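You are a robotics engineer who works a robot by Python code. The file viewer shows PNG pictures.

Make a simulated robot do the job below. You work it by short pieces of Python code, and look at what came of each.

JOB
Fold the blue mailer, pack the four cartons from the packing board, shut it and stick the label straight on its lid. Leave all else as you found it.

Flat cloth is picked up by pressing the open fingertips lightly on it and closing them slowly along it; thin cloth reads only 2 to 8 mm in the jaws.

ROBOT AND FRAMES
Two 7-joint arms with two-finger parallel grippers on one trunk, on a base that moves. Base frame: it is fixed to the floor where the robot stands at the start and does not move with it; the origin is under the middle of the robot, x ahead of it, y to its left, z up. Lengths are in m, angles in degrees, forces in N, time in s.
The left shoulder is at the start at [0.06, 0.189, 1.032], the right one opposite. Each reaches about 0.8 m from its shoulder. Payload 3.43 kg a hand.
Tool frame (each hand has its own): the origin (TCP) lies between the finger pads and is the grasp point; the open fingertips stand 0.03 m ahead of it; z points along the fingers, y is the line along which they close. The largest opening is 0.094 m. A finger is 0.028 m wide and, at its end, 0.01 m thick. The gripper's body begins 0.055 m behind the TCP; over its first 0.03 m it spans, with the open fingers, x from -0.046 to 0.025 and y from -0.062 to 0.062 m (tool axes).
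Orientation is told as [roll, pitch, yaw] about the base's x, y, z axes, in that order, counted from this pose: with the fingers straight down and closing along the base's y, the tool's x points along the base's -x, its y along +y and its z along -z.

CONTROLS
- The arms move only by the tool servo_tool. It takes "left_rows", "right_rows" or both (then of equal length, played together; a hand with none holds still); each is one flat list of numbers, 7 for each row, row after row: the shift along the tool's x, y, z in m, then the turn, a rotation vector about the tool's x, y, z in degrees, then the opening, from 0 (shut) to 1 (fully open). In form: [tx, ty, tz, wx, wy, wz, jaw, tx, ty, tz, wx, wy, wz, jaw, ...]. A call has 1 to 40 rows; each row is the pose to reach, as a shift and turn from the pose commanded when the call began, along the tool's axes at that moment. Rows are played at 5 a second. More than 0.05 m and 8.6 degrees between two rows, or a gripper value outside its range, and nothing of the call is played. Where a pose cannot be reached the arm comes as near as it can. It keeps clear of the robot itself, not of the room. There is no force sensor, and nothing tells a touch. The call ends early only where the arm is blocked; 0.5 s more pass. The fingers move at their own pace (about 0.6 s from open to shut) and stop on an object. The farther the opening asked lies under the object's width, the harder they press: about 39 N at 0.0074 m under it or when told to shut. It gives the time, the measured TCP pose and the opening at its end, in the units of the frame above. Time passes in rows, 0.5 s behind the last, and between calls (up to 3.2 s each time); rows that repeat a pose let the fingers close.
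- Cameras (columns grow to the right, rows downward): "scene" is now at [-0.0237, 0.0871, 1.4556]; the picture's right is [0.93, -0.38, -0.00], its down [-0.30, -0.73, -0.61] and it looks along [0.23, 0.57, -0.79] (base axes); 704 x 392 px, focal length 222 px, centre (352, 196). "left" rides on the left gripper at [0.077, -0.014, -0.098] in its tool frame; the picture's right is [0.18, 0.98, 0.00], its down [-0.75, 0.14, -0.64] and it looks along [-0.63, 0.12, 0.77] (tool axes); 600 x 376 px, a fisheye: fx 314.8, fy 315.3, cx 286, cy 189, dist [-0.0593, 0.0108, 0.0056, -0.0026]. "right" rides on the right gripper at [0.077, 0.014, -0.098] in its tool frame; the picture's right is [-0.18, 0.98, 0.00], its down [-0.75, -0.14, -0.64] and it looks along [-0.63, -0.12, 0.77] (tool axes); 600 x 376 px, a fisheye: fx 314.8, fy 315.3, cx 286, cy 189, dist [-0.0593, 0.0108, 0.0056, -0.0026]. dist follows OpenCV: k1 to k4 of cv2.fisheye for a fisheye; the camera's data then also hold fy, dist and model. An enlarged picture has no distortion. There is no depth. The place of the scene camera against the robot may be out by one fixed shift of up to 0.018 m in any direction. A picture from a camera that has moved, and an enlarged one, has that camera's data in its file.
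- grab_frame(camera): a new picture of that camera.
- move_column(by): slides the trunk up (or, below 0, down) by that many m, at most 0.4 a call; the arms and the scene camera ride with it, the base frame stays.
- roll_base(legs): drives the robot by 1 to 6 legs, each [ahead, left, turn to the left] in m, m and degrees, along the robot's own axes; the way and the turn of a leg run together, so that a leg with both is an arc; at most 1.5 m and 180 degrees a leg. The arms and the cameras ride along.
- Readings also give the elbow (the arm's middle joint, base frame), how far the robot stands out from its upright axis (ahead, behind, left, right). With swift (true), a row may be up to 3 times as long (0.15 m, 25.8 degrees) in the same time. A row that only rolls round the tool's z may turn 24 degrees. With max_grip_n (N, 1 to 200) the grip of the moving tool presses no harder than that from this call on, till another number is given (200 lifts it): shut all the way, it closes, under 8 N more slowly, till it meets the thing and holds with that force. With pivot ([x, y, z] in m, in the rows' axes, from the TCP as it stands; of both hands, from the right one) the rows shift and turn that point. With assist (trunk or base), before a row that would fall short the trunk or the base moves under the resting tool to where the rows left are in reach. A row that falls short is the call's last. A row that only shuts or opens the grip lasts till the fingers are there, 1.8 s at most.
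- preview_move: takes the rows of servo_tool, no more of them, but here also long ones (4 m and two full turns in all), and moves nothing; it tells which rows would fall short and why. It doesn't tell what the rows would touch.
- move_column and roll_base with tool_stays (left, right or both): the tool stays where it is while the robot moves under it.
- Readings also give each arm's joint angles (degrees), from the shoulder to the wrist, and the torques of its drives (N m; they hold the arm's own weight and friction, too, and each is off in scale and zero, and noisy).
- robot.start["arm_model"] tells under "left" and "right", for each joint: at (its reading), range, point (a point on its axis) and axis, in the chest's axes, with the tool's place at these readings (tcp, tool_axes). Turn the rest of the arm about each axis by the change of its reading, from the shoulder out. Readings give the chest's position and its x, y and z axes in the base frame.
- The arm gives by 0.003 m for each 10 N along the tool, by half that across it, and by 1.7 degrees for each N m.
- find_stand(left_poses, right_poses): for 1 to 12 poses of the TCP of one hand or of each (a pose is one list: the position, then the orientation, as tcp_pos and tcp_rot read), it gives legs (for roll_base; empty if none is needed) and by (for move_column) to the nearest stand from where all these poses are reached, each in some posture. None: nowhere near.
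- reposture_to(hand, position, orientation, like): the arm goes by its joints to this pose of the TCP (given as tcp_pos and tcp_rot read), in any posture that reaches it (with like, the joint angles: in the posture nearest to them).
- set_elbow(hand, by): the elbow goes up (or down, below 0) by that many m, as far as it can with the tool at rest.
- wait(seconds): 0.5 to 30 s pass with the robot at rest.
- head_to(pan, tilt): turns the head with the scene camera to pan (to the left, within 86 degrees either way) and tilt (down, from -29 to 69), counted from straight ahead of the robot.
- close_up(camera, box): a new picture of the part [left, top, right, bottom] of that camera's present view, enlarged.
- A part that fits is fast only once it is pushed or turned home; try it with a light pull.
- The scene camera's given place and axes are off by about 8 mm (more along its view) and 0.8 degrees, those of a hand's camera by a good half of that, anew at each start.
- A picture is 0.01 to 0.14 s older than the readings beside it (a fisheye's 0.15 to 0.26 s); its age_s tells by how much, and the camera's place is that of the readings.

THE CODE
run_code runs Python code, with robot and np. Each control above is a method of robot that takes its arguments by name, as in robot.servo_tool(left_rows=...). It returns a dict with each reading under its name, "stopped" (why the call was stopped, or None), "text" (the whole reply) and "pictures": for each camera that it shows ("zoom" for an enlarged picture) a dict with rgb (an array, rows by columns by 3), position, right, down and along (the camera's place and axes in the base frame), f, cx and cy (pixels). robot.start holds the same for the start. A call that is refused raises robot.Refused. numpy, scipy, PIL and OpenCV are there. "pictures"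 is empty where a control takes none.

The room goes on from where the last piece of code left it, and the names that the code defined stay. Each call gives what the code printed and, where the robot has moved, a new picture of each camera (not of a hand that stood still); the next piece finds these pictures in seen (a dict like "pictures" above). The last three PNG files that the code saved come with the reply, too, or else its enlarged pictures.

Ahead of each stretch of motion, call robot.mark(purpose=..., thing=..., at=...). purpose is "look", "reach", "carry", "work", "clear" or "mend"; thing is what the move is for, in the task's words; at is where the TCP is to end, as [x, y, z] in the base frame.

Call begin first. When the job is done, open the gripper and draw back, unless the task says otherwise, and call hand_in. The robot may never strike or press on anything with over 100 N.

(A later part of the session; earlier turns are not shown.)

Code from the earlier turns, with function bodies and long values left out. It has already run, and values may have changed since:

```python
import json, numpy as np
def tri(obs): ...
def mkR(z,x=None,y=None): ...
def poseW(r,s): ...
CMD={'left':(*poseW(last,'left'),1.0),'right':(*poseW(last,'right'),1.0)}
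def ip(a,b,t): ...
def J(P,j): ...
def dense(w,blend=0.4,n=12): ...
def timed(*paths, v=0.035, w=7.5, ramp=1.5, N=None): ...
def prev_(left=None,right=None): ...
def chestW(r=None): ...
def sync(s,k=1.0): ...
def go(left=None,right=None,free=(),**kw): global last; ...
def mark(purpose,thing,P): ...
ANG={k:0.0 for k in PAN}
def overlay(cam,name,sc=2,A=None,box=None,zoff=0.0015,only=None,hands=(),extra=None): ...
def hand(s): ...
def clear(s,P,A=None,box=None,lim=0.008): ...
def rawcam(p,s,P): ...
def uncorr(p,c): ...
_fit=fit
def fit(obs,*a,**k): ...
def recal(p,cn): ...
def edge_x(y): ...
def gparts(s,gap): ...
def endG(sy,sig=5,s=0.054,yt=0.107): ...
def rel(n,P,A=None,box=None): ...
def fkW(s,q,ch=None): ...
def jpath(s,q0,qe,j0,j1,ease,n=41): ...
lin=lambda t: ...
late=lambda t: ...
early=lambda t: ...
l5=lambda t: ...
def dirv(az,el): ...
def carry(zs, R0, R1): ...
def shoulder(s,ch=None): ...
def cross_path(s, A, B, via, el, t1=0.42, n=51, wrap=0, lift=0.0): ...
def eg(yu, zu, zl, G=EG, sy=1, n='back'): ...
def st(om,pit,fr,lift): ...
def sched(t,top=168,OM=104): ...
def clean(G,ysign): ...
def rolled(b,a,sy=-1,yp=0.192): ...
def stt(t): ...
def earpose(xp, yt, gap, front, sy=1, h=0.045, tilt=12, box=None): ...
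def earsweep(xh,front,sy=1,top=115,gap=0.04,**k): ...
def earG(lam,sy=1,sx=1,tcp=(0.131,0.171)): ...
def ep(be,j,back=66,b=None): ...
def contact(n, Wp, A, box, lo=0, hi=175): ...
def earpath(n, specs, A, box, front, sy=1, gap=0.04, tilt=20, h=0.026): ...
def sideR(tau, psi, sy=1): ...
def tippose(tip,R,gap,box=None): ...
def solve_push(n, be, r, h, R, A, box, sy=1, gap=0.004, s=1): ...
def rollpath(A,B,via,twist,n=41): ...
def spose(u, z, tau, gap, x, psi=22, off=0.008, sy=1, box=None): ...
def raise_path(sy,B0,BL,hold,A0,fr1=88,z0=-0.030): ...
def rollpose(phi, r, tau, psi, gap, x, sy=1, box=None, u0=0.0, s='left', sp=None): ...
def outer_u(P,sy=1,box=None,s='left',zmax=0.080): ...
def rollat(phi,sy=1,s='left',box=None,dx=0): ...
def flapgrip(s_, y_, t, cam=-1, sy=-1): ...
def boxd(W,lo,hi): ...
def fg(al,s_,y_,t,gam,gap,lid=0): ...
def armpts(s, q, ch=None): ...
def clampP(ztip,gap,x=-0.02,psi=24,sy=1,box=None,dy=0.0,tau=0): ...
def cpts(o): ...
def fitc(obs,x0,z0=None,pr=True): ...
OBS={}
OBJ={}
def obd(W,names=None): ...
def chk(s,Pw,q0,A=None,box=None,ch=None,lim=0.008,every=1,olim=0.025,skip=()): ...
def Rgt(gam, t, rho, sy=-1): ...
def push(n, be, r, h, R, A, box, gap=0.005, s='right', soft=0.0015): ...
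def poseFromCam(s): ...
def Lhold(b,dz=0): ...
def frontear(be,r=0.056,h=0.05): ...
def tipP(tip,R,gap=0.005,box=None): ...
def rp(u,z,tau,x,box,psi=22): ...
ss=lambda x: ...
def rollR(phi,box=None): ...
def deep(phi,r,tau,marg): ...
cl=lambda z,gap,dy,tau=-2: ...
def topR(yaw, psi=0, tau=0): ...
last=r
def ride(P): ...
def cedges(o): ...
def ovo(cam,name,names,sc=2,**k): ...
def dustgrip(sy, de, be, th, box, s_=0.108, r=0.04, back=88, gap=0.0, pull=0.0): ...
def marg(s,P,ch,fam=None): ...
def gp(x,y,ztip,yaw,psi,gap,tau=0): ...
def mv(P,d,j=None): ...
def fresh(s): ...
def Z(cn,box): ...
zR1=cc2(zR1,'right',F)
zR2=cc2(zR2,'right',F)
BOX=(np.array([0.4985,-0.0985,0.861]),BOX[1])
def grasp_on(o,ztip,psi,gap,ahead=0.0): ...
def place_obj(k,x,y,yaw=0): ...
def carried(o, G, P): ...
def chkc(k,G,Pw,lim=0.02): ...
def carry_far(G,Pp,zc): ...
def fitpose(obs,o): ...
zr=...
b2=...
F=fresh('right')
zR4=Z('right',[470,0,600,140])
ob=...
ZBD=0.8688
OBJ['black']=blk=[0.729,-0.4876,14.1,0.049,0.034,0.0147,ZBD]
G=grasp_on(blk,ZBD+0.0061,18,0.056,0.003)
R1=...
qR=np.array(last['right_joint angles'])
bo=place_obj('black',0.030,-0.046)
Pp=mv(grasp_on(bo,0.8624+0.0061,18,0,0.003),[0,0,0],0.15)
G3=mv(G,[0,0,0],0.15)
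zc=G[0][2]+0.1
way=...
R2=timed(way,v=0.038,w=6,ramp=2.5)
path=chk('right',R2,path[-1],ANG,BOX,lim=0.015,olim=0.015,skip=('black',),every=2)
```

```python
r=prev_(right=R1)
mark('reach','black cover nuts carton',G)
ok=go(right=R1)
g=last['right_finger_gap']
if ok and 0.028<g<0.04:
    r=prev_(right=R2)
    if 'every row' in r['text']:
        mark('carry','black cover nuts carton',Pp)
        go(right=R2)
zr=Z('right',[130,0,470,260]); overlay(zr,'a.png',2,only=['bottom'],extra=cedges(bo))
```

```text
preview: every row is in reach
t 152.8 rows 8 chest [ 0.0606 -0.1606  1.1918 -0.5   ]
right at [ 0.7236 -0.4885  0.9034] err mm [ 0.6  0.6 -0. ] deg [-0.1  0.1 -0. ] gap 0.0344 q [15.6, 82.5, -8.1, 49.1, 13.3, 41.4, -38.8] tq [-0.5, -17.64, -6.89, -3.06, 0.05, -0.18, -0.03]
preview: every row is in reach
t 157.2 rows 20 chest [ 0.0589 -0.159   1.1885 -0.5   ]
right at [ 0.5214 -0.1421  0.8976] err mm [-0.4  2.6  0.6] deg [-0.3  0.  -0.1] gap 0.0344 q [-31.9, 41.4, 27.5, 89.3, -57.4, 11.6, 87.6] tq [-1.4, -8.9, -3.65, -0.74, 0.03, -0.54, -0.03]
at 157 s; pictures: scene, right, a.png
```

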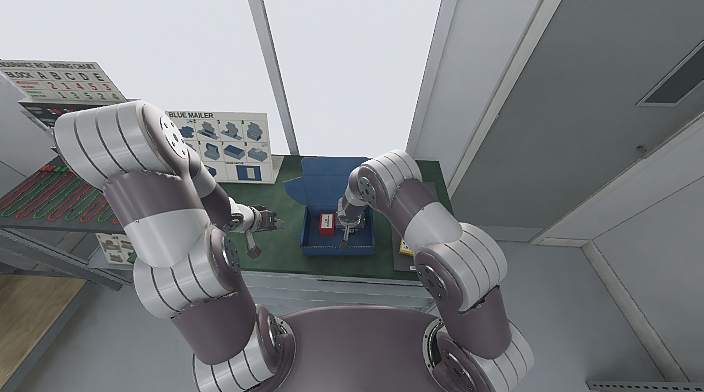

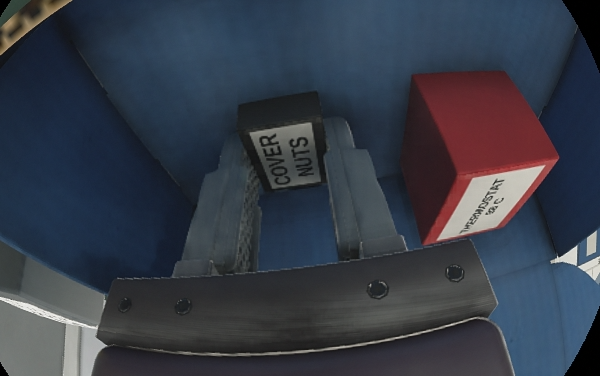

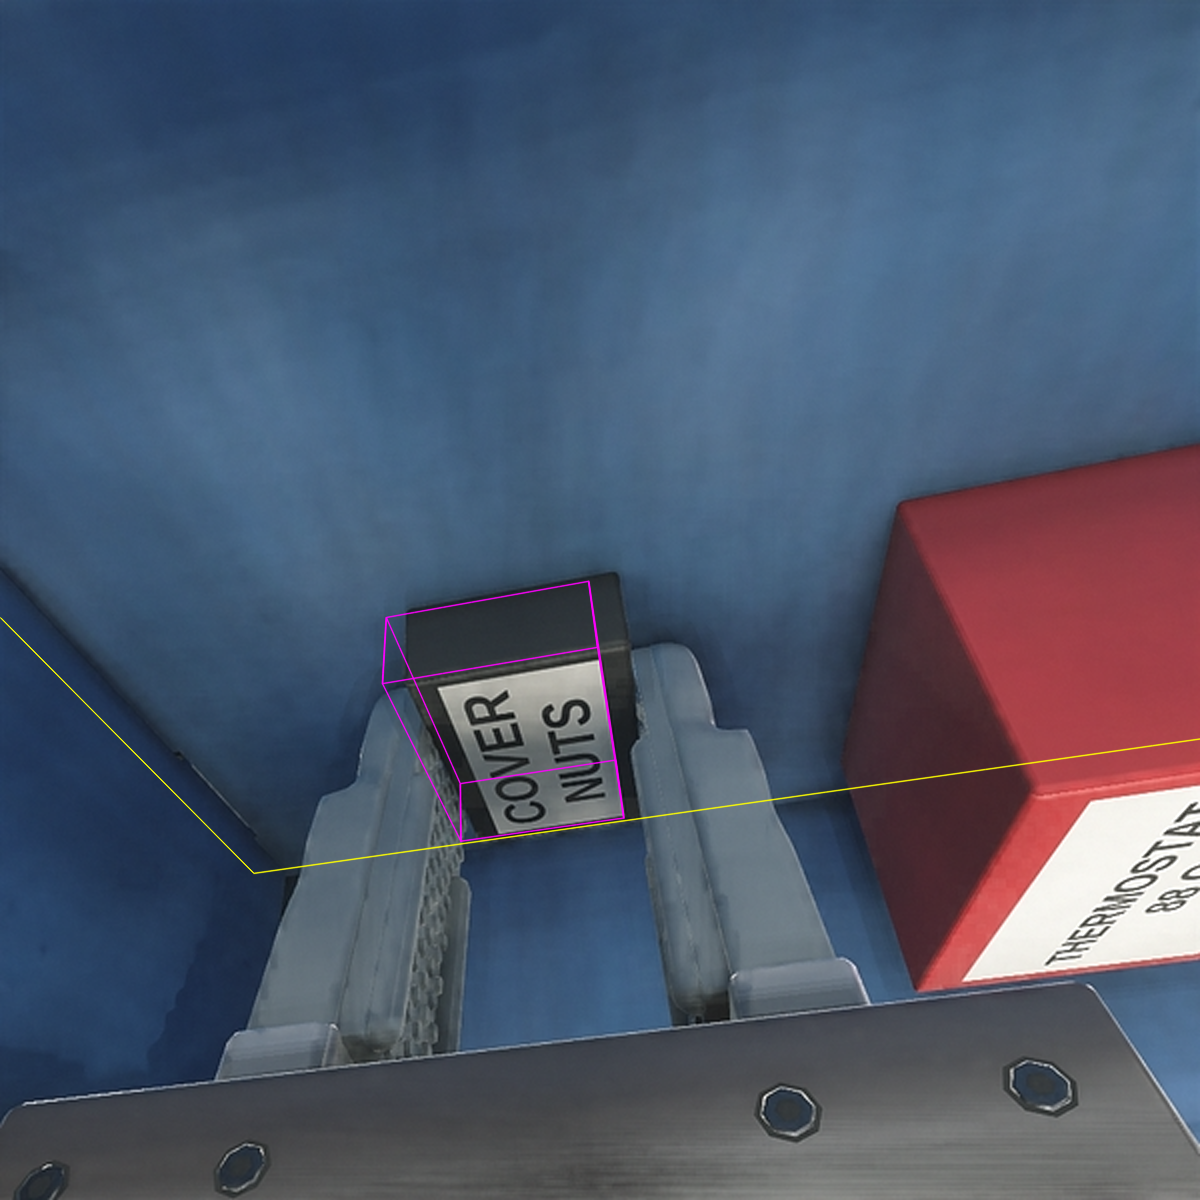

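```python
OBJ['black']=[bo[0]-0.001,bo[1]+0.004]+bo[2:]
for k in('yellow','green'): OBJ[k]=fitc(OBS[k],OBJ[k][:6],ZBD)
sync('right',0.5)
def near_trip(k,gap,ztip,xy,open_prev,psi=-3):
    o=OBJ[k]; G=grasp_on(o,ZBD+ztip,psi,gap); P0=CMD['right']; Po=mv(P0,[0,0,0],open_prev/0.094); zc=0.998
    way=dense([Po,mv(Po,[-0.004,0,zc-Po[0][2]]),J((np.array([0.47,-0.25,zc+0.002]),ip(Po,G,0.55)[1]),(Po[2]+G[2])/2),mv(G,[0,0.006,zc-G[0][2]]),mv(G,[0,0,0.025]),G],[0,0.2,0.5,0.42,0.45,0],8)
    jc=max(0,(o[4]-0.022))/0.094
    R0=[Po,Po]; R1=timed(way,v=0.038,w=6,ramp=2.3)+[mv(G,[0,0,0],(o[4]-0.004)/0.094),mv(G,[0,0,0],jc),mv(G,[0,0,0],jc)]
    po=place_obj(k,*xy); Pp=mv(grasp_on(po,0.8626+ztip,psi,0),[0,0,0],jc); G3=mv(G,[0,0,0],jc); zc=0.8626+ztip+0.03+0.102
    way=dense([G3,mv(G3,[0,0.004,zc-G3[0][2]]),J((np.array([0.46,-0.26,zc+0.002]),ip(G3,Pp,0.5)[1]),jc),J((np.r_[Pp[0][:2]+[0,-0.004],zc],Pp[1]),jc),mv(Pp,[0,0,0.03]),Pp],[0,0.42,0.5,0.3,0.4,0],8)
    return R0,R1,timed(way,v=0.038,w=6,ramp=2.5),G,Pp,po
Ra,R1,R2,G,Pp,po=near_trip('yellow',0.080,0.003,(-0.031,-0.043),0.054)
qR=np.array(last['right_joint angles']); path=chk('right',R1,qR,ANG,BOX,lim=0.015,olim=0.015)
path=chk('right',R2,path[-1],ANG,BOX,lim=0.015,olim=0.015,skip=('yellow',)); chkc('yellow',G,R2)
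```

```text
[  0.4442  -0.3499 -15.5005   0.0555   0.0552   0.0129   0.8688] [0.  0.1 0.5 0.3 0.2 0.1 0.2]
[  0.3938  -0.4548 -14.6947   0.0591   0.029    0.0263   0.8688] [0.2 0.3 0.4 0.1 0.6 0.4 0. ]
reach 16 of 16
0 [ 0.521 -0.143  0.905] 0.57 [-32, 37, 34, 84, -48, 13, 78] f+/table:12.3 f+/bottom:9.8 f-/table:12.4 f-/bottom:9.9 f+~black:7 f-~black:13
1 [ 0.52  -0.143  0.929] 0.57 [-32, 34, 33, 87, -42, 14, 72]  
2 [ 0.519 -0.143  0.965] 0.57 [-32, 29, 31, 90, -34, 17, 63]  
3 [ 0.513 -0.154  0.997] 0.59 [-31, 22, 34, 90, -25, 21, 53]  
4 [ 0.498 -0.187  0.999] 0.63 [-26, 20, 32, 96, -18, 21, 46]  
5 [ 0.483 -0.221  0.999] 0.68 [-22, 18, 31, 101, -11, 22, 38]  
6 [ 0.471 -0.255  0.999] 0.72 [-16, 14, 36, 101, -5, 24, 29]  
7 [ 0.46  -0.29   0.999] 0.77 [-10, 11, 39, 100, -1, 28, 22]  
8 [ 0.451 -0.325  0.996] 0.82 [-4, 10, 41, 99, 1, 31, 17]  
9 [ 0.446 -0.347  0.97 ] 0.85 [0, 14, 42, 98, 2, 29, 14]  
10 [ 0.446 -0.35   0.933] 0.85 [0, 17, 48, 93, 2, 25, 13]  
11 [ 0.446 -0.35   0.91 ] 0.85 [0, 20, 52, 89, 2, 23, 13]  f+~yellow:12 f+~board:10 f-~yellow:12 f-~board:10
12 [ 0.446 -0.35   0.902] 0.85 [0, 19, 55, 86, 2, 23, 13] f+/table:11.1 f-/table:11.1 f+~yellow:12 f+~board:2 f-~yellow:12 f-~board:2
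13 [ 0.446 -0.35   0.902] 0.55 [0, 19, 55, 86, 2, 23, 13] f+/table:11.1 f-/table:11.1 f+~yellow:0 f+~board:2 f-~yellow:0 f-~board:2
14 [ 0.446 -0.35   0.902] 0.35 [0, 19, 55, 86, 2, 23, 13] f+/table:11.1 f-/table:11.1 f+~yellow:0 f+~board:2 f-~yellow:0 f-~board:2
15 [ 0.446 -0.35   0.902] 0.35 [0, 19, 55, 86, 2, 23, 13] f+/table:11.1 f-/table:11.1 f+~yellow:0 f+~board:2 f-~yellow:0 f-~board:2
reach 13 of 13
0 [ 0.446 -0.35   0.909] 0.35 [0, 19, 52, 88, 2, 23, 13]  f+~board:9 f-~board:9
1 [ 0.446 -0.349  0.93 ] 0.35 [0, 17, 49, 92, 2, 25, 13]  
2 [ 0.446 -0.347  0.966] 0.35 [0, 14, 44, 96, 2, 29, 14]  
3 [ 0.449 -0.329  0.994] 0.35 [-3, 12, 40, 98, 2, 33, 15]  
4 [ 0.454 -0.294  0.999] 0.35 [-9, 12, 40, 96, 2, 35, 18]  
5 [ 0.459 -0.259  0.999] 0.35 [-15, 13, 41, 92, 2, 37, 21]  
6 [ 0.463 -0.223  0.999] 0.35 [-20, 14, 42, 88, 2, 39, 23]  
7 [ 0.465 -0.188  0.998] 0.35 [-24, 17, 41, 84, 2, 41, 26]  
8 [ 0.468 -0.153  0.992] 0.35 [-29, 20, 42, 78, 2, 43, 28]  
9 [ 0.469 -0.143  0.96 ] 0.35 [-30, 26, 40, 78, 2, 39, 28]  
10 [ 0.469 -0.141  0.924] 0.35 [-30, 32, 40, 76, 3, 35, 28]  
11 [ 0.469 -0.141  0.903] 0.35 [-30, 35, 41, 74, 3, 33, 28] f+/table:12.0 f+/bottom:9.5 f-/table:12.0 f-/bottom:9.5 
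12 [ 0.469 -0.141  0.896] 0.35 [-30, 35, 44, 71, 3, 33, 28] f+/table:4.9 f+/bottom:2.4 f-/table:4.9 f-/bottom:2.4 
  carton 0 ['board:7']
  carton 10 ['black:16']
  carton 11 ['black:8', 'bottom:7', 'front:19']
  carton 12 ['black:8', 'bottom:0', 'front:19']
at 157 s; pictures: none, as the robot has not moved
```

```python
r=prev_(right=Ra+R1)
if 'every row' in r['text']:
    mark('reach','yellow seat seals carton',G)
    ok=go(right=Ra+R1); g=last['right_finger_gap']
    if ok and 0.05<g<0.06:
        r=prev_(right=R2)
        if 'every row' in r['text']:
            mark('carry','yellow seat seals carton',Pp)
            go(right=R2)
zr=Z('right',[130,0,470,260]); overlay(zr,'a.png',2,only=['bottom'],extra=cedges(po))
```

```text
preview: every row is in reach
t 162.9 rows 18 chest [ 0.0594 -0.1583  1.1872 -0.5   ]
right at [ 0.446  -0.3505  0.8976] err mm [ 0.2 -0.1 -4.2] deg [-0.1  0.  -0.1] gap 0.0548 q [0.6, 41.3, 15.5, 113.4, 2.9, 12.7, 11.8] tq [-0.1, -11.43, -4.53, -0.74, -0.04, 0.08, -0.07]
preview: every row is in reach
t 165.9 rows 13 chest [ 0.0594 -0.1578  1.1878 -0.5   ]
right at [ 0.4693 -0.1412  0.8934] err mm [ 0.6  0.  -2.2] deg [-0.1  0.  -0.1] gap 0.0548 q [-30.2, 50.3, 11.2, 95.4, 3.4, 25.7, 27.4] tq [0.04, -11.44, -4.65, -1.51, -0.12, -0.02, -0.03]
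at 166 s; pictures: scene, right, a.png
```

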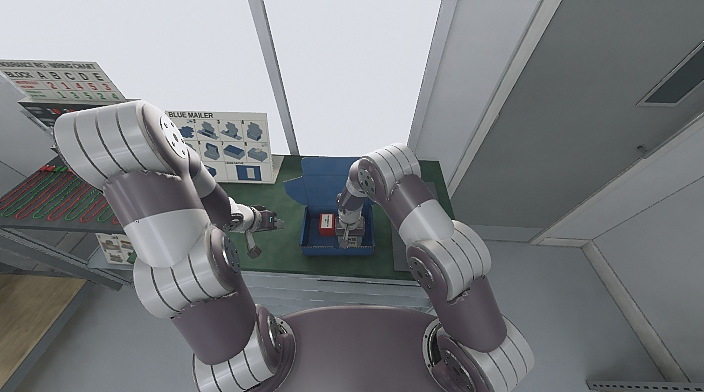

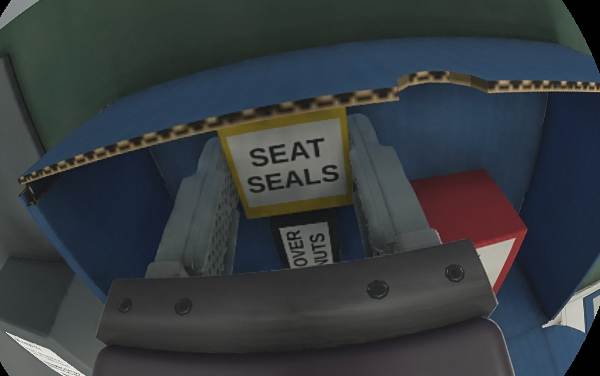

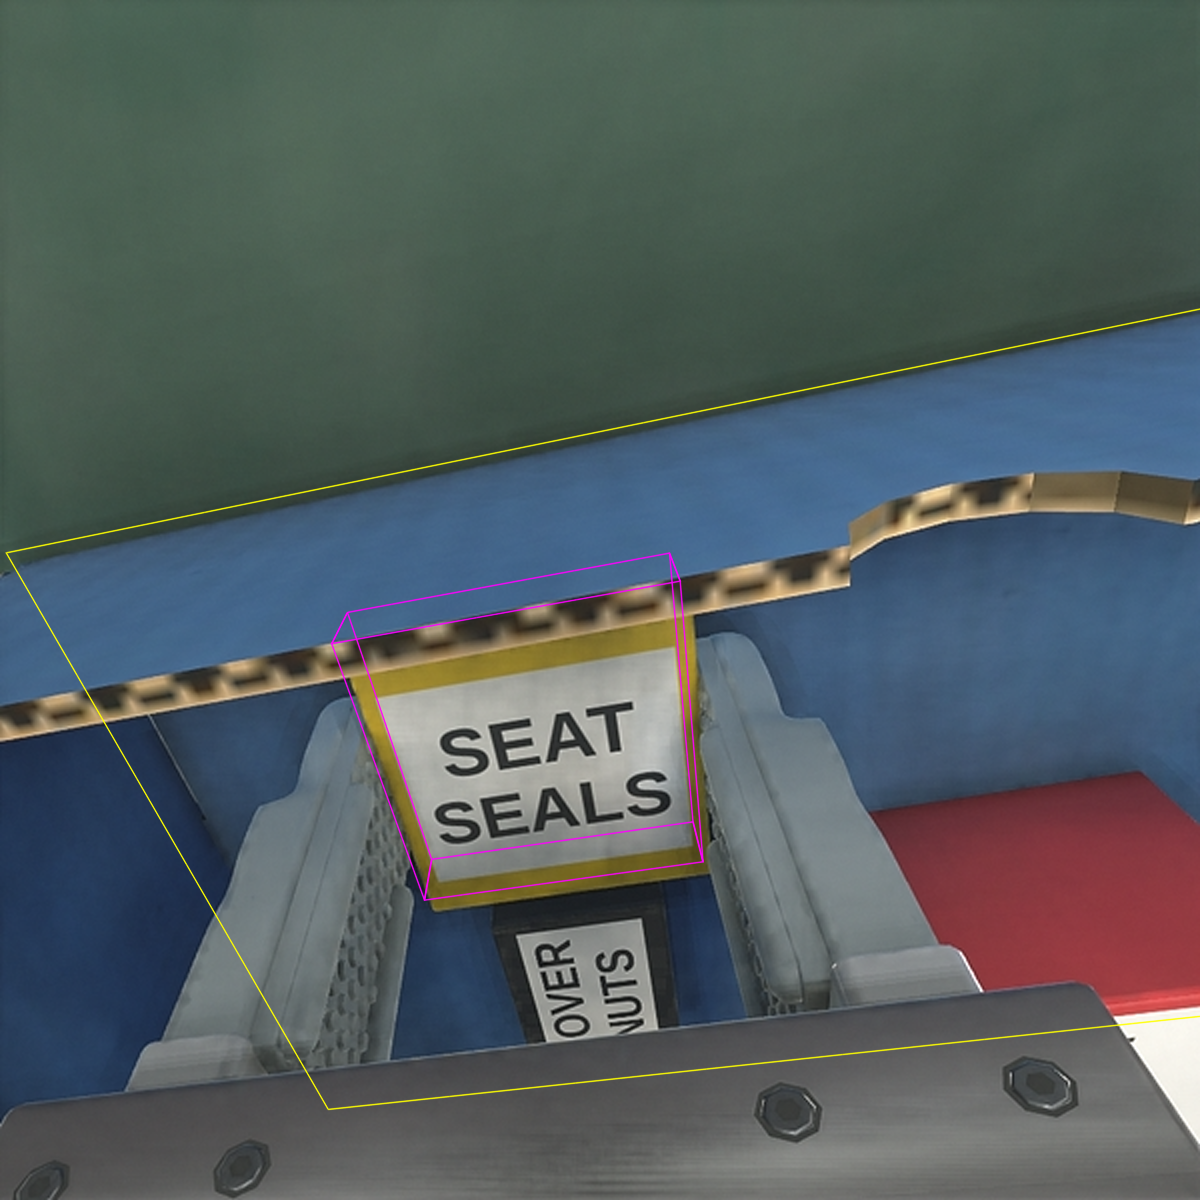

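```python
OBJ['yellow']=po
CMD['right']=mv(CMD['right'],[0,0,-0.0005])
Ra,R1,R2,G,Pp,po=near_trip('green',0.056,0.007,(-0.036,0.044),0.076,psi=-2)
qR=np.array(last['right_joint angles']); path=chk('right',R1,qR,ANG,BOX,lim=0.015,olim=0.015,every=3)
path=chk('right',R2,path[-1],ANG,BOX,lim=0.015,olim=0.015,skip=('green',),every=2); chkc('green',G,R2)
r=prev_(right=Ra+R1)
if 'every row' in r['text']:
    mark('reach','green coolant sensor carton',G)
    ok=go(right=Ra+R1); g=last['right_finger_gap']
    if ok and 0.024<g<0.036:
        r=prev_(right=R2)
        if 'every row' in r['text']:
            mark('carry','green coolant sensor carton',Pp)
            go(right=R2)
zr=Z('right',[130,0,470,260]); overlay(zr,'a.png',2,only=['bottom'],extra=cedges(po))
```

```text
reach 19 of 19
0 [ 0.468 -0.141  0.903] 0.81 [-30, 49, 12, 95, 3, 27, 27] f+/table:12.1 f+/bottom:9.6 f-/table:12.1 f-/bottom:9.6 f+~yellow:11 f-~yellow:11
3 [ 0.465 -0.149  0.995] 0.8 [-29, 36, 9, 101, 2, 37, 28]  
6 [ 0.461 -0.256  0.999] 0.71 [-15, 30, 9, 113, 2, 30, 21]  
9 [ 0.429 -0.358  0.999] 0.64 [2, 25, 11, 122, 1, 24, 9]  
12 [ 0.395 -0.451  0.972] 0.6 [20, 24, 19, 122, -1, 18, -5]  
15 [ 0.395 -0.455  0.906] 0.6 [21, 35, 22, 117, -2, 8, -5]  f+~green:14 f+~board:7 f-~green:14 f-~board:7
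18 [ 0.395 -0.455  0.906] 0.07 [21, 35, 22, 117, -2, 8, -5]  f+~green:0 f+~board:7 f-~green:0 f-~board:7
reach 18 of 18
0 [ 0.395 -0.455  0.913] 0.07 [20, 30, 27, 114, -1, 10, -5]  f+~board:14 f-~board:14
2 [ 0.395 -0.451  0.971] 0.07 [20, 18, 29, 115, -1, 20, -5]  
4 [ 0.415 -0.392  1.001] 0.07 [8, 13, 28, 115, 0, 26, 4]  
6 [ 0.438 -0.323  1.003] 0.07 [-5, 12, 33, 107, 1, 30, 13]  
8 [ 0.453 -0.251  1.003] 0.07 [-16, 15, 34, 99, 1, 34, 22]  
10 [ 0.461 -0.179  1.003] 0.07 [-26, 20, 32, 91, 2, 38, 29]  
12 [ 0.463 -0.106  1.002] 0.07 [-35, 30, 25, 86, 2, 42, 35]  
14 [ 0.464 -0.056  0.965] 0.07 [-40, 40, 22, 78, 2, 42, 38]  
16 [ 0.464 -0.054  0.907] 0.07 [-40, 48, 21, 76, 2, 36, 38] f+/bottom:13.9 f-/bottom:13.9 
17 [ 0.464 -0.054  0.9  ] 0.07 [-40, 48, 25, 73, 2, 36, 38] f+/table:9.1 f+/bottom:6.6 f-/table:9.1 f-/bottom:6.6 
  carton 0 ['board:7']
  carton 14 ['red:14', 'front:16']
  carton 15 ['red:7', 'front:14']
  carton 16 ['red:7', 'bottom:7', 'front:12']
  carton 17 ['red:7', 'bottom:0', 'front:12']
preview: every row is in reach
t 172.5 rows 21 chest [ 0.0597 -0.16    1.1897 -0.5   ]
right at [ 0.395  -0.4554  0.9024] err mm [ 0.1 -0.4 -3.4] deg [-0.1  0.2 -0.1] gap 0.0293 q [20.5, 37.8, 17.8, 120.1, -3.7, 6.2, -2.4] tq [0.03, -10.08, -3.96, -0.24, 0.02, 0.16, -0.08]
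preview: every row is in reach
t 176.5 rows 18 chest [ 0.0599 -0.1574  1.19   -0.5   ]
right at [ 0.4632 -0.0533  0.8978] err mm [-0.7  0.9 -1.8] deg [-0.1  0.1 -0.1] gap 0.0293 q [-40.2, 56.1, 7.7, 84.9, 2.5, 32.8, 38.3] tq [0.32, -14.28, -5.75, -2.05, -0.08, 0.06, -0.06]
at 177 s; pictures: scene, right, a.png
```

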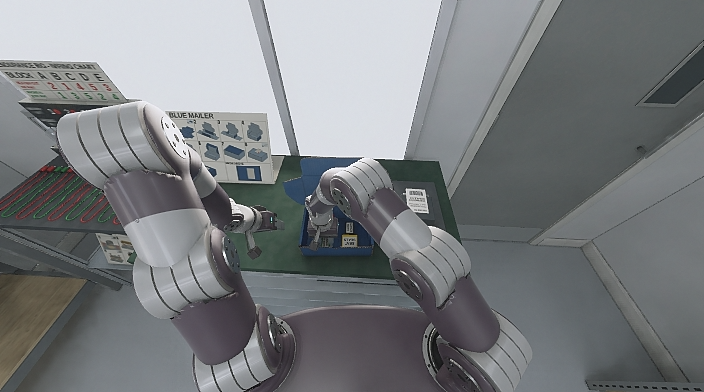

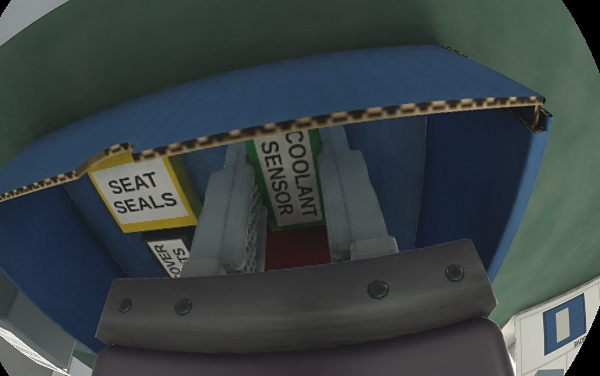

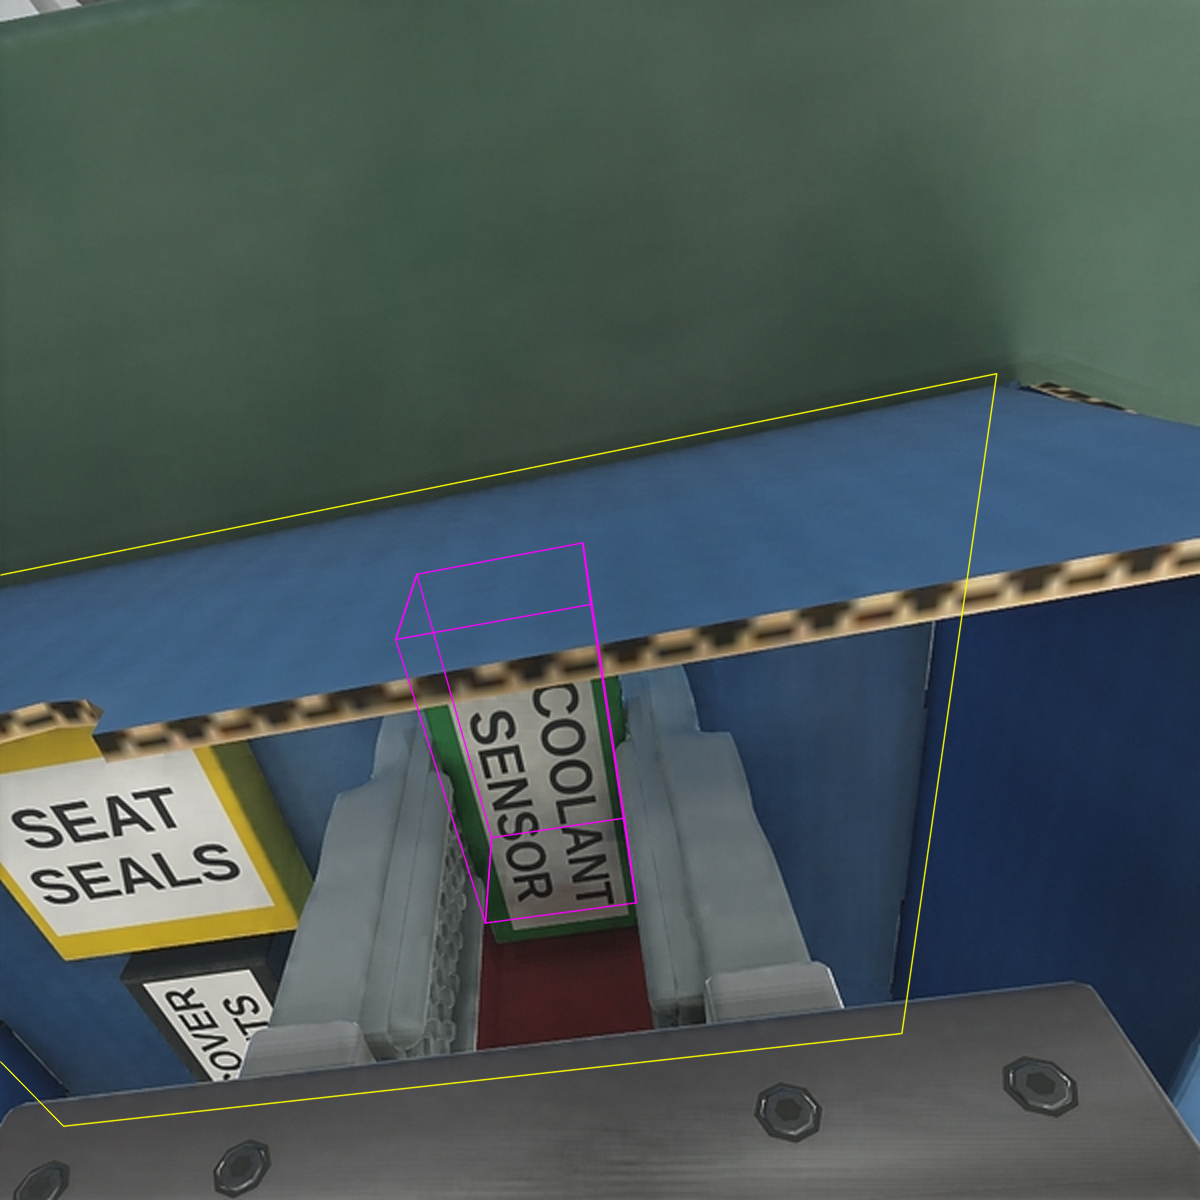

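```python
OBJ['green']=po
ch=list(chestW()); ch[2]+=0.085; ch=tuple(ch); up=np.array([0,0,0.085])
ANG.update(back=87,lid=0,front=86.5)
DE=40
def pre(sy): return dustgrip(sy,DE,0,0,BOX,back=87,gap=0.045,pull=0.068)
Rs=mv(CMD['right'],up,0.5); Ls=mv(CMD['left'],up)
def aimR(az,el,cam):
    z=np.array([np.cos(np.radians(el))*np.cos(np.radians(az)),np.cos(np.radians(el))*np.sin(np.radians(az)),-np.sin(np.radians(el))]); return mkR(z,x=cam)
PR=pre(-1); PL=pre(1)
wR=[Rs,J((Rs[0]+[0,-0.02,0.035],Rs[1]),0.5),J((np.array([0.445,-0.17,1.04]),aimR(28,66,[-1,-0.15,0])),0.5),J((np.array([0.45,-0.25,1.06]),aimR(30,52,[-1,-0.45,0])),0.5),J((np.array([0.49,-0.315,1.09]),aimR(58,47,[-0.6,-1,0])),0.5),PR]
wL=[Ls,ip(Ls,PL,0.1),ip(Ls,PL,0.3),mv(ip(Ls,PL,0.52),[0,0.012,0.005]),mv(ip(Ls,PL,0.76),[0,0.022,0.01]),PL]
Rw,Lw=timed(dense(wR,0.5,6),dense(wL,0.5,6),v=0.035,w=6.5)
qR=np.array(last['right_joint angles']); qL=np.array(last['left_joint angles'])
pr_=chk('right',Rw,qR,ANG,BOX,ch=ch,lim=0.02,olim=0.01); pl_=chk('left',Lw,qL,ANG,BOX,ch=ch,lim=0.02,every=2)
```

```text
reach 20 of 20
0 [ 0.464 -0.059  0.993] 0.5 [-40, 52, 14, 83, 2, 34, 38]  
1 [ 0.463 -0.077  1.014] 0.5 [-38, 42, 23, 83, 1, 32, 36]  
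2 [ 0.458 -0.103  1.025] 0.5 [-36, 31, 32, 89, -1, 22, 35]  
3 [ 0.454 -0.126  1.031] 0.5 [-34, 19, 47, 88, -5, 14, 35]  
4 [ 0.45  -0.149  1.036] 0.5 [-32, 8, 59, 89, -11, 6, 37]  
5 [ 0.448 -0.174  1.041] 0.5 [-28, -4, 72, 88, -16, 0, 35]  
6 [ 0.447 -0.198  1.047] 0.5 [-23, -7, 72, 95, -16, -9, 27]  
7 [ 0.449 -0.222  1.053] 0.5 [-17, -8, 70, 102, -22, -18, 23]  
8 [ 0.453 -0.242  1.059] 0.5 [-10, -7, 68, 105, -33, -24, 22]  
9 [ 0.458 -0.259  1.065] 0.5 [-4, -6, 67, 105, -47, -28, 23]  
10 [ 0.465 -0.273  1.071] 0.5 [2, -3, 63, 105, -58, -31, 23]  
11 [ 0.472 -0.285  1.076] 0.5 [7, 0, 61, 103, -72, -33, 26]  
12 [ 0.481 -0.295  1.081] 0.5 [10, 4, 57, 101, -83, -36, 29]  
13 [ 0.492 -0.302  1.086] 0.5 [13, 10, 51, 100, -93, -39, 31]  
14 [ 0.506 -0.306  1.09 ] 0.5 [13, 13, 48, 94, -104, -42, 36]  
15 [ 0.522 -0.307  1.093] 0.49 [13, 19, 43, 90, -113, -46, 41]  
16 [ 0.541 -0.305  1.096] 0.49 [12, 27, 35, 86, -120, -50, 45] f-/dustR:17.1 
17 [ 0.561 -0.3    1.098] 0.48 [11, 32, 33, 77, -128, -56, 51] f-/dustR:10.5 
18 [ 0.581 -0.296  1.1  ] 0.48 [9, 39, 29, 68, -134, -62, 55] f-/dustR:17.6 
19 [ 0.588 -0.295  1.101] 0.48 [9, 42, 27, 66, -136, -64, 56]  
reach 20 of 20
0 [0.463 0.105 1.091] 0.35 [25, 32, -3, 138, -75, -22, 54]  
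2 [0.48  0.104 1.092] 0.37 [26, 30, 6, 128, -93, -26, 60]  
4 [0.494 0.104 1.093] 0.38 [27, 28, 14, 118, -105, -31, 63]  
6 [0.509 0.106 1.096] 0.4 [28, 32, 12, 112, -115, -37, 63]  
8 [0.526 0.112 1.1  ] 0.41 [28, 33, 18, 100, -125, -45, 64]  
10 [0.54  0.115 1.104] 0.43 [28, 38, 14, 94, -130, -51, 62]  
12 [0.551 0.117 1.106] 0.44 [28, 41, 13, 88, -134, -57, 60]  
14 [0.563 0.115 1.106] 0.45 [27, 45, 13, 80, -138, -63, 57]  
16 [0.576 0.108 1.105] 0.46 [25, 48, 13, 72, -140, -68, 54]  
18 [0.589 0.098 1.101] 0.48 [23, 53, 12, 65, -143, -74, 51]  
19 [0.592 0.096 1.101] 0.48 [23, 57, 6, 67, -143, -74, 50]
at 177 s; pictures: none, as the robot has not moved
```

```python
mark('clear','green coolant sensor carton',Rs)
go(right=[mv(CMD['right'],[0,0,-0.0008],0.5)]*2)
z0=chestW()[2]; r=robot.move_column(by=0.085); last=r; print(r['stopped'],r['time'],chestW())
for s in('left','right'):
    CMD[s]=mv(CMD[s],up); print(s,poseW(last,s)[0]-CMD[s][0]); sync(s,0.4)
def pre(sy): return dustgrip(sy,DE,0,0,BOX,back=87,gap=0.045,pull=0.078)
PR=pre(-1); PL=pre(1); Rs=CMD['right']; Ls=CMD['left']
wR=[Rs,J((Rs[0]+[0,-0.02,0.035],Rs[1]),0.5),J((np.array([0.445,-0.17,1.04]),aimR(28,66,[-1,-0.15,0])),0.5),J((np.array([0.45,-0.25,1.06]),aimR(30,52,[-1,-0.45,0])),0.5),J((np.array([0.495,-0.325,1.098]),aimR(58,47,[-0.6,-1,0])),0.5),PR]
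wL=[Ls,ip(Ls,PL,0.1),ip(Ls,PL,0.3),mv(ip(Ls,PL,0.52),[0,0.012,0.005]),mv(ip(Ls,PL,0.76),[0,0.02,0.01]),PL]
Rw,Lw=timed(dense(wR,0.5,6),dense(wL,0.5,6),v=0.035,w=6.5)
print([clear('right',P,ANG,BOX,0.015) for P in Rw],[clear('left',P,ANG,BOX,0.015) for P in Lw])
r=prev_(left=Lw,right=Rw)
if 'every row' in r['text']:
    mark('reach','side flaps of the lid',PR)
    go(left=Lw,right=Rw)
zs=Z('scene',[275,160,405,290]); overlay(zs,'a.png',2,only=['front','back','lid','tuck','dustL','dustR','spL','spR'])
zr=Z('right',[150,0,450,260]); overlay(zr,'b.png',2,only=['dustR','lid','back','outR'],hands=[hand('right')],zoff=0)
zl=Z('left',[150,0,450,260]); overlay(zl,'c.png',2,only=['dustL','lid','back','outL'],hands=[hand('left')],zoff=0)
```

```text
t 178.1 rows 2 chest [ 0.06   -0.1573  1.1899 -0.5   ]
right at [ 0.4646 -0.0542  0.8963] err mm [ 0.6 -0.  -2.5] deg [-0.1  0.1 -0.1] gap 0.0473 q [-40.0, 56.3, 7.8, 84.9, 2.5, 32.6, 38.2] tq [0.24, -14.99, -5.63, -1.93, -0.05, -0.02, -0.06]
None 179.6 (np.float64(0.06044905769876749), np.float64(-0.15800921309636054), np.float64(1.2732), -0.5)
left [-0.0003  0.0019 -0.0022]
right [ 0.0005 -0.0003 -0.0034]
['', '', '', '', '', '', '', '', '', '', '', '', '', '', '', '', '', '', '', ''] ['', '', '', '', '', '', '', '', '', '', '', '', '', '', '', '', '', '', '', '']
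preview: every row is in reach
t 185.1 rows 20 chest [ 0.0606 -0.1593  1.2715 -0.5   ]
left at [0.5901 0.1044 1.1084] err mm [-1.9  1.7 -0.2] deg [0.  0.3 0.3] gap 0.0441 q [23.6, 66.0, -15.8, 79.2, -143.7, -75.0, 50.2] tq [0.05, -16.63, -9.15, -3.84, 0.49, -0.62, -0.06]
right at [ 0.5899 -0.3021  1.1085] err mm [ 1.3 -0.8 -0.1] deg [-0.2  0.2  0.1] gap 0.0454 q [9.8, 42.6, 20.8, 70.5, -136.5, -64.9, 55.5] tq [-0.01, -14.2, -6.38, -2.55, 0.33, -0.53, -0.06]
at 185 s; pictures: scene, right, left, a.png, b.png, c.png
```

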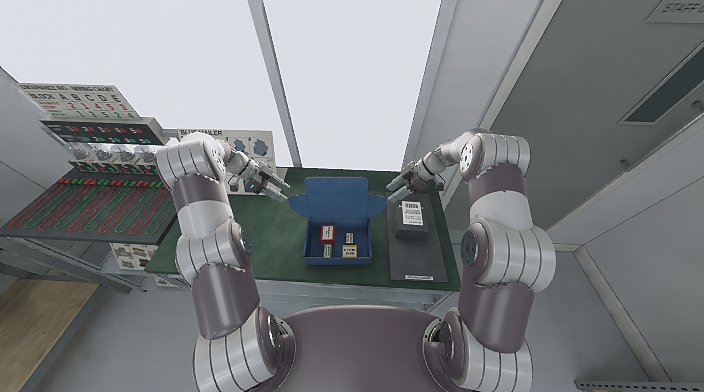

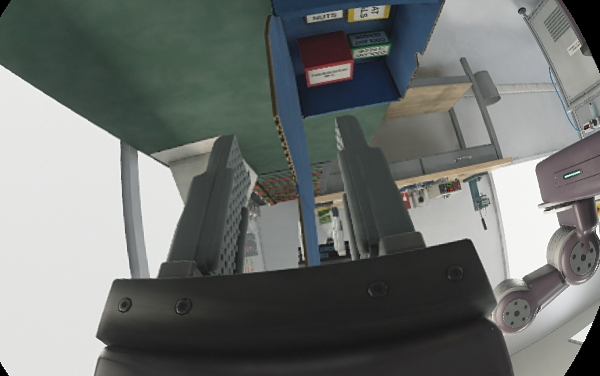

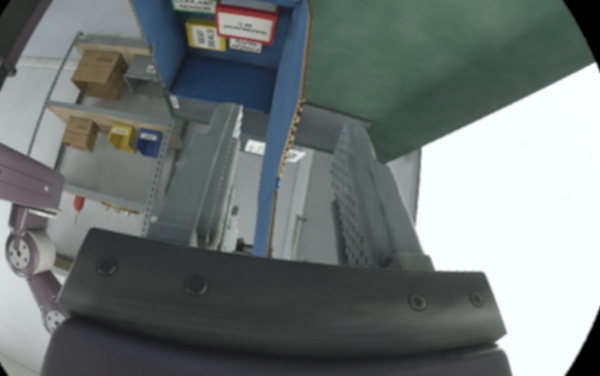

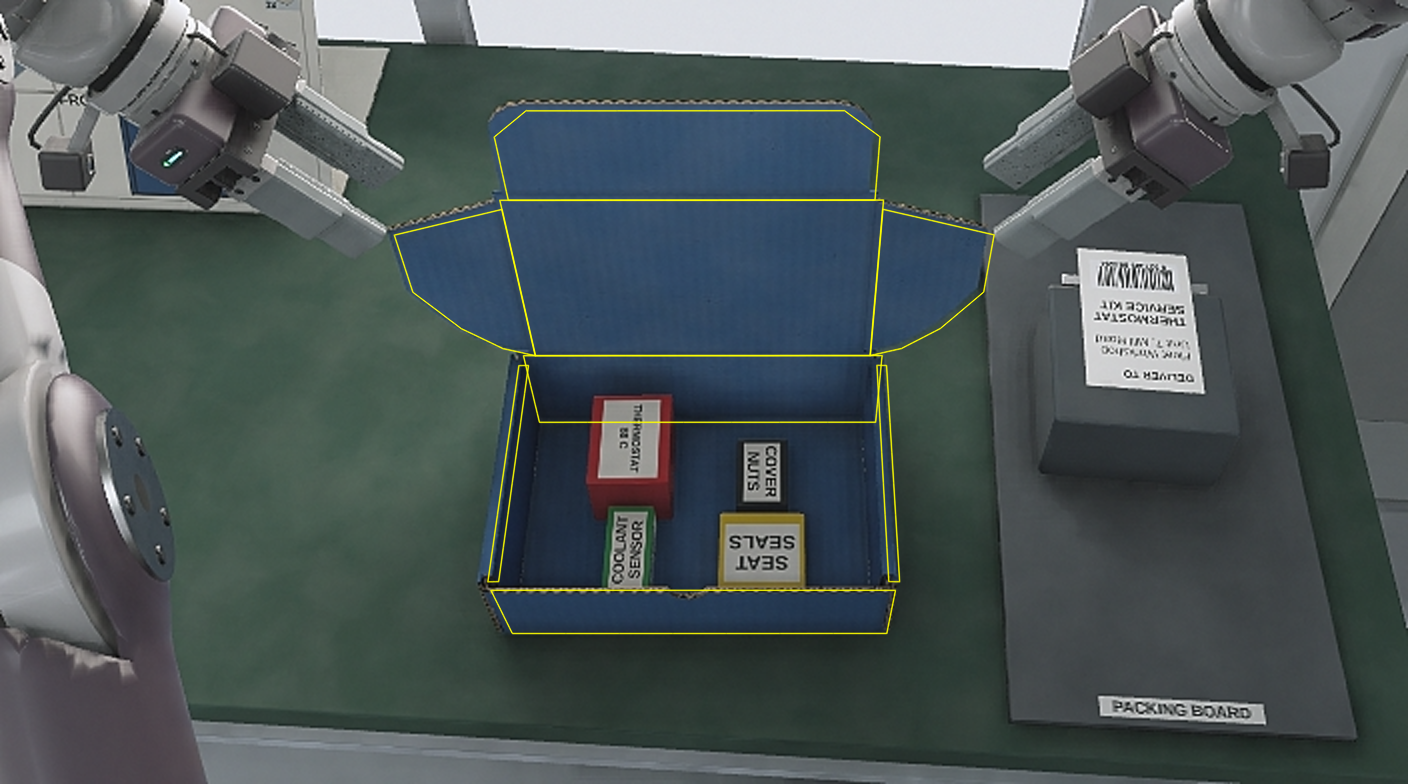

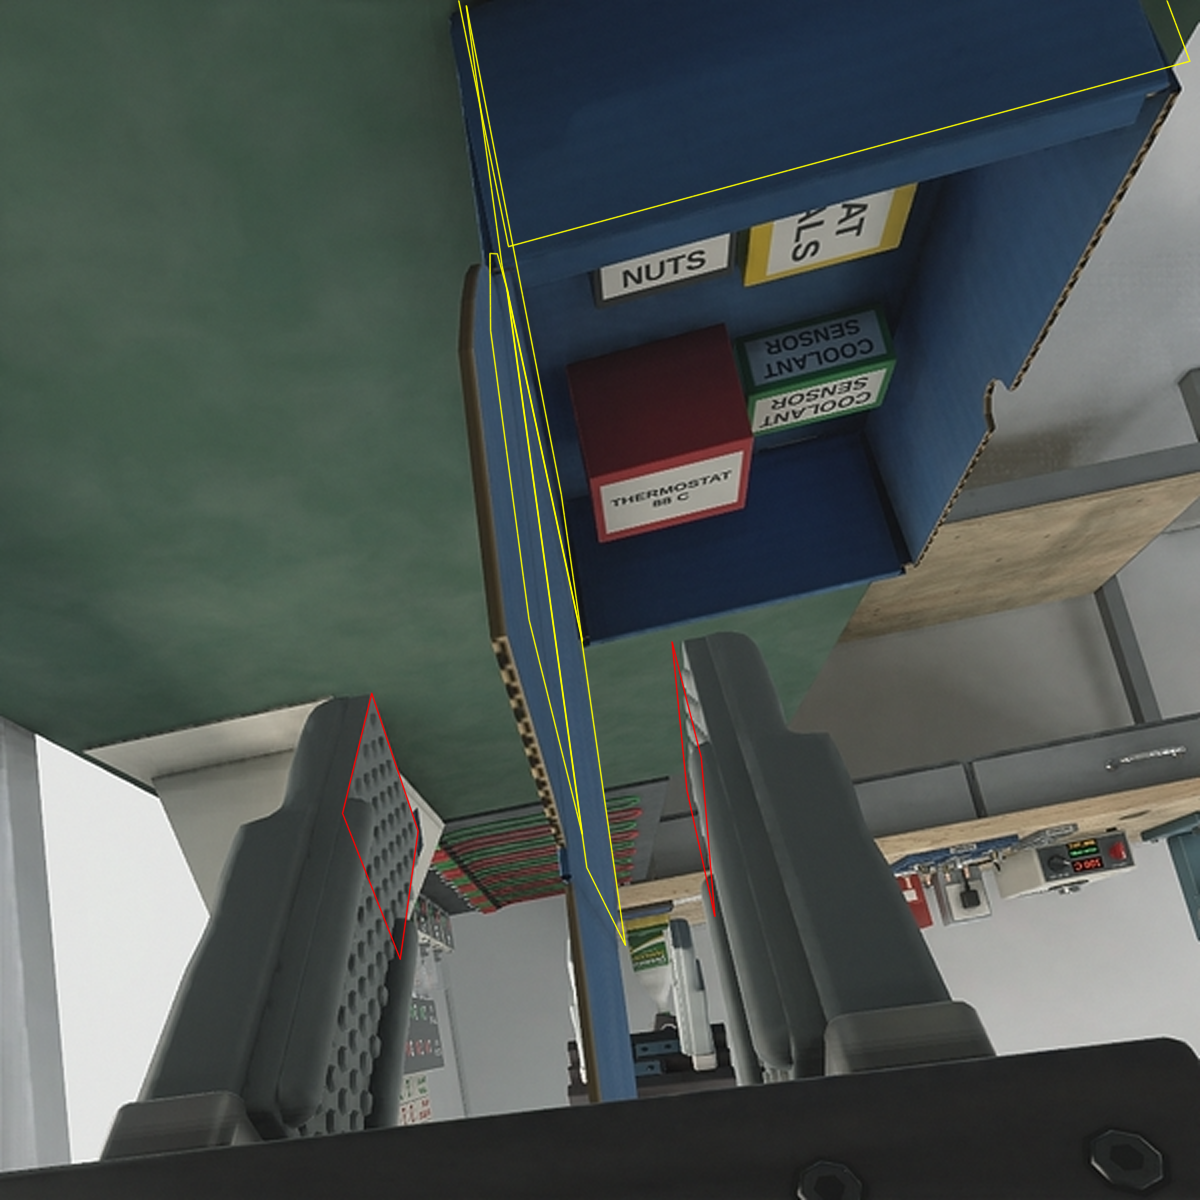

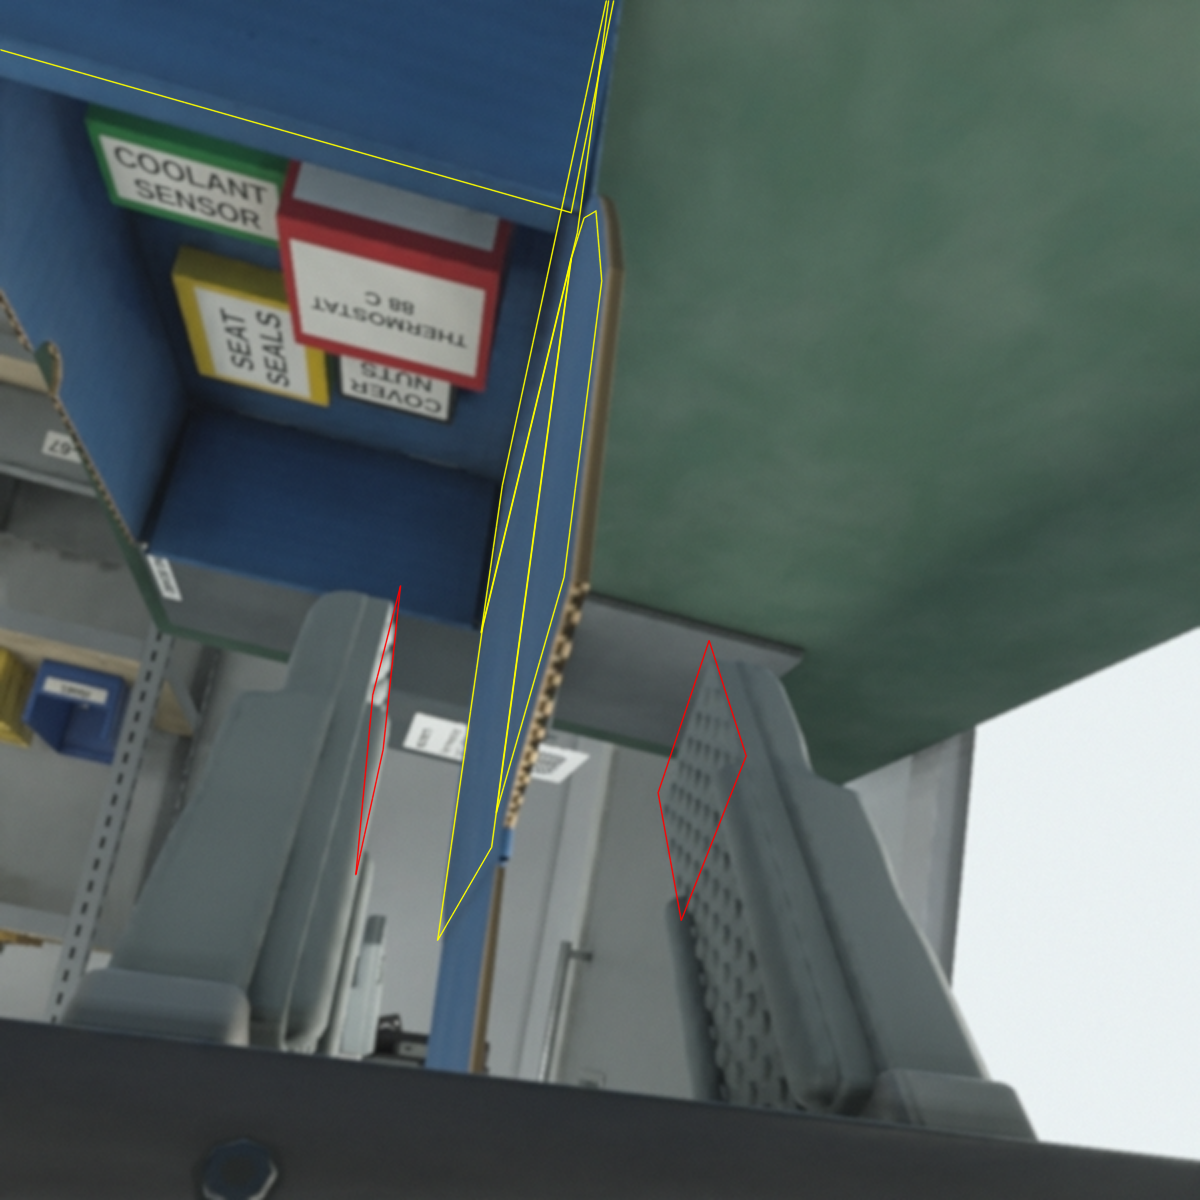

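```python
obs=[(zs,2,388,230,'dustL',(0.2813,0.1799,0)),(zs,2,991,229,'dustR',(0.2813,-0.1799,0)),(zs,2,496,193,'lid',(0.3121,0.1118,0)),(zs,2,881,193,'lid',(0.3121,-0.1118,0)),(zs,2,486,588,'front',(-0.1571,0.1198,0)),(zs,2,892,590,'front',(-0.1571,-0.1198,0)),
(zr,2,499,640,'dustR',(0.2813,-0.1799,0)),(zr,2,466,347,'dustR',(0.2266,-0.1799,0)),(zr,2,1173,88,'outR',(-0.0805,-0.2008,0)),(zr,2,916,566,'front',(-0.1571,0.1198,0)),
(zl,2,581,588,'dustL',(0.2813,0.1799,0)),(zl,2,616,266,'dustL',(0.2266,0.1799,0)),(zl,2,141,545,'front',(-0.1571,-0.1198,0))]
b,A=_fit(obs,['back','front'],'xyw',setit=True)
for s in('left','right'):
    F=fresh(s); M=poseW(last,s); print(s,(F[0]-CMD[s][0])*1e3,(M[0]-CMD[s][0])*1e3)
BK=ANG['back']; B0=BOX
def fold_path(sy,slide,thE):
    o=[]; bs=[]; As=[]
    for k in np.linspace(0,1,49):
        be=94*np.clip(k/0.62,0,1); u=np.clip((k-0.56)/0.44,0,1); th=thE*u*u*(1.5-0.5*u) if False else thE*u**1.35; bk=BK+(89-BK)*ss(u*2)
        b=(B0[0]+B0[1][:,0]*slide*ss((k-0.3)/0.7),B0[1]); o.append(dustgrip(sy,DE,be,th,b,back=bk)); bs.append(b); As.append(dict(ANG,back=bk,lid=th,dustL=be,dustR=be))
    return o,bs,As
for slide in(0.0,0.05):
    oL,bs,As=fold_path(1,slide,42); oR,_,_=fold_path(-1,slide,42)
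    Lw,Rw=timed(oL,oR,v=0.02,w=6)
    inL=[ip(CMD['left'],oL[0],k) for k in(0.33,0.66,1)]; inR=[ip(CMD['right'],oR[0],k) for k in(0.33,0.66,1)]
    print(slide,len(Lw)); r=prev_(left=inL+Lw,right=inR+Rw)
for i in(0,12,24,30,36,42,48): print(i,round(As[i]['dustL']),round(As[i]['lid']),oR[i][0].round(3),clear('right',oR[i],As[i],bs[i],0.012))
```

```text
box [ 0.5006 -0.096   0.861 ] rpy [ 0.   0.  -0.3] {'back': np.float64(86.6), 'front': np.float64(86.8)} res mm [1.6 2.  0.4 1.9 0.6 1.4 2.2 1.4 2.7 1.3 2.4 1.  1.1]
left [-1.8589  0.4311  2.465 ] [-1.9362  1.7477 -0.1875]
right [ 0.4537 -0.5344 -0.367 ] [ 1.3465 -0.821  -0.0875]
0.0 25
preview: every row is in reach
0.05 25
preview: every row is in reach
0 0 0 [ 0.59  -0.248  1.049] f+/lid:8.5 f+/dustR:-1.5 f-/lid:8.5 f-/dustR:-1.5
12 38 0 [ 0.565 -0.24   1.05 ] f+/lid:8.5 f+/dustR:-1.5 f-/lid:8.5 f-/dustR:-1.5
24 76 0 [ 0.561 -0.218  1.051] f+/lid:8.5 f+/dustR:-1.5 f-/lid:8.5 f-/dustR:-1.5
30 94 3 [ 0.565 -0.205  1.049] f+/lid:7.7 f+/dustR:-1.5 f-/lid:8.4 f-/dustR:-1.5
36 94 14 [ 0.554 -0.205  1.038] f+/lid:7.7 f+/dustR:-1.5 f-/lid:8.4 f-/dustR:-1.5
42 94 27 [ 0.543 -0.205  1.021] f+/lid:7.7 f+/dustR:-1.5 f-/lid:8.4 f-/dustR:-1.5
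48 94 42 [ 0.529 -0.205  0.997] f+/lid:7.7 f+/dustR:-1.5 f-/lid:8.4 f-/dustR:-1.5
at 185 s; pictures: scene
```

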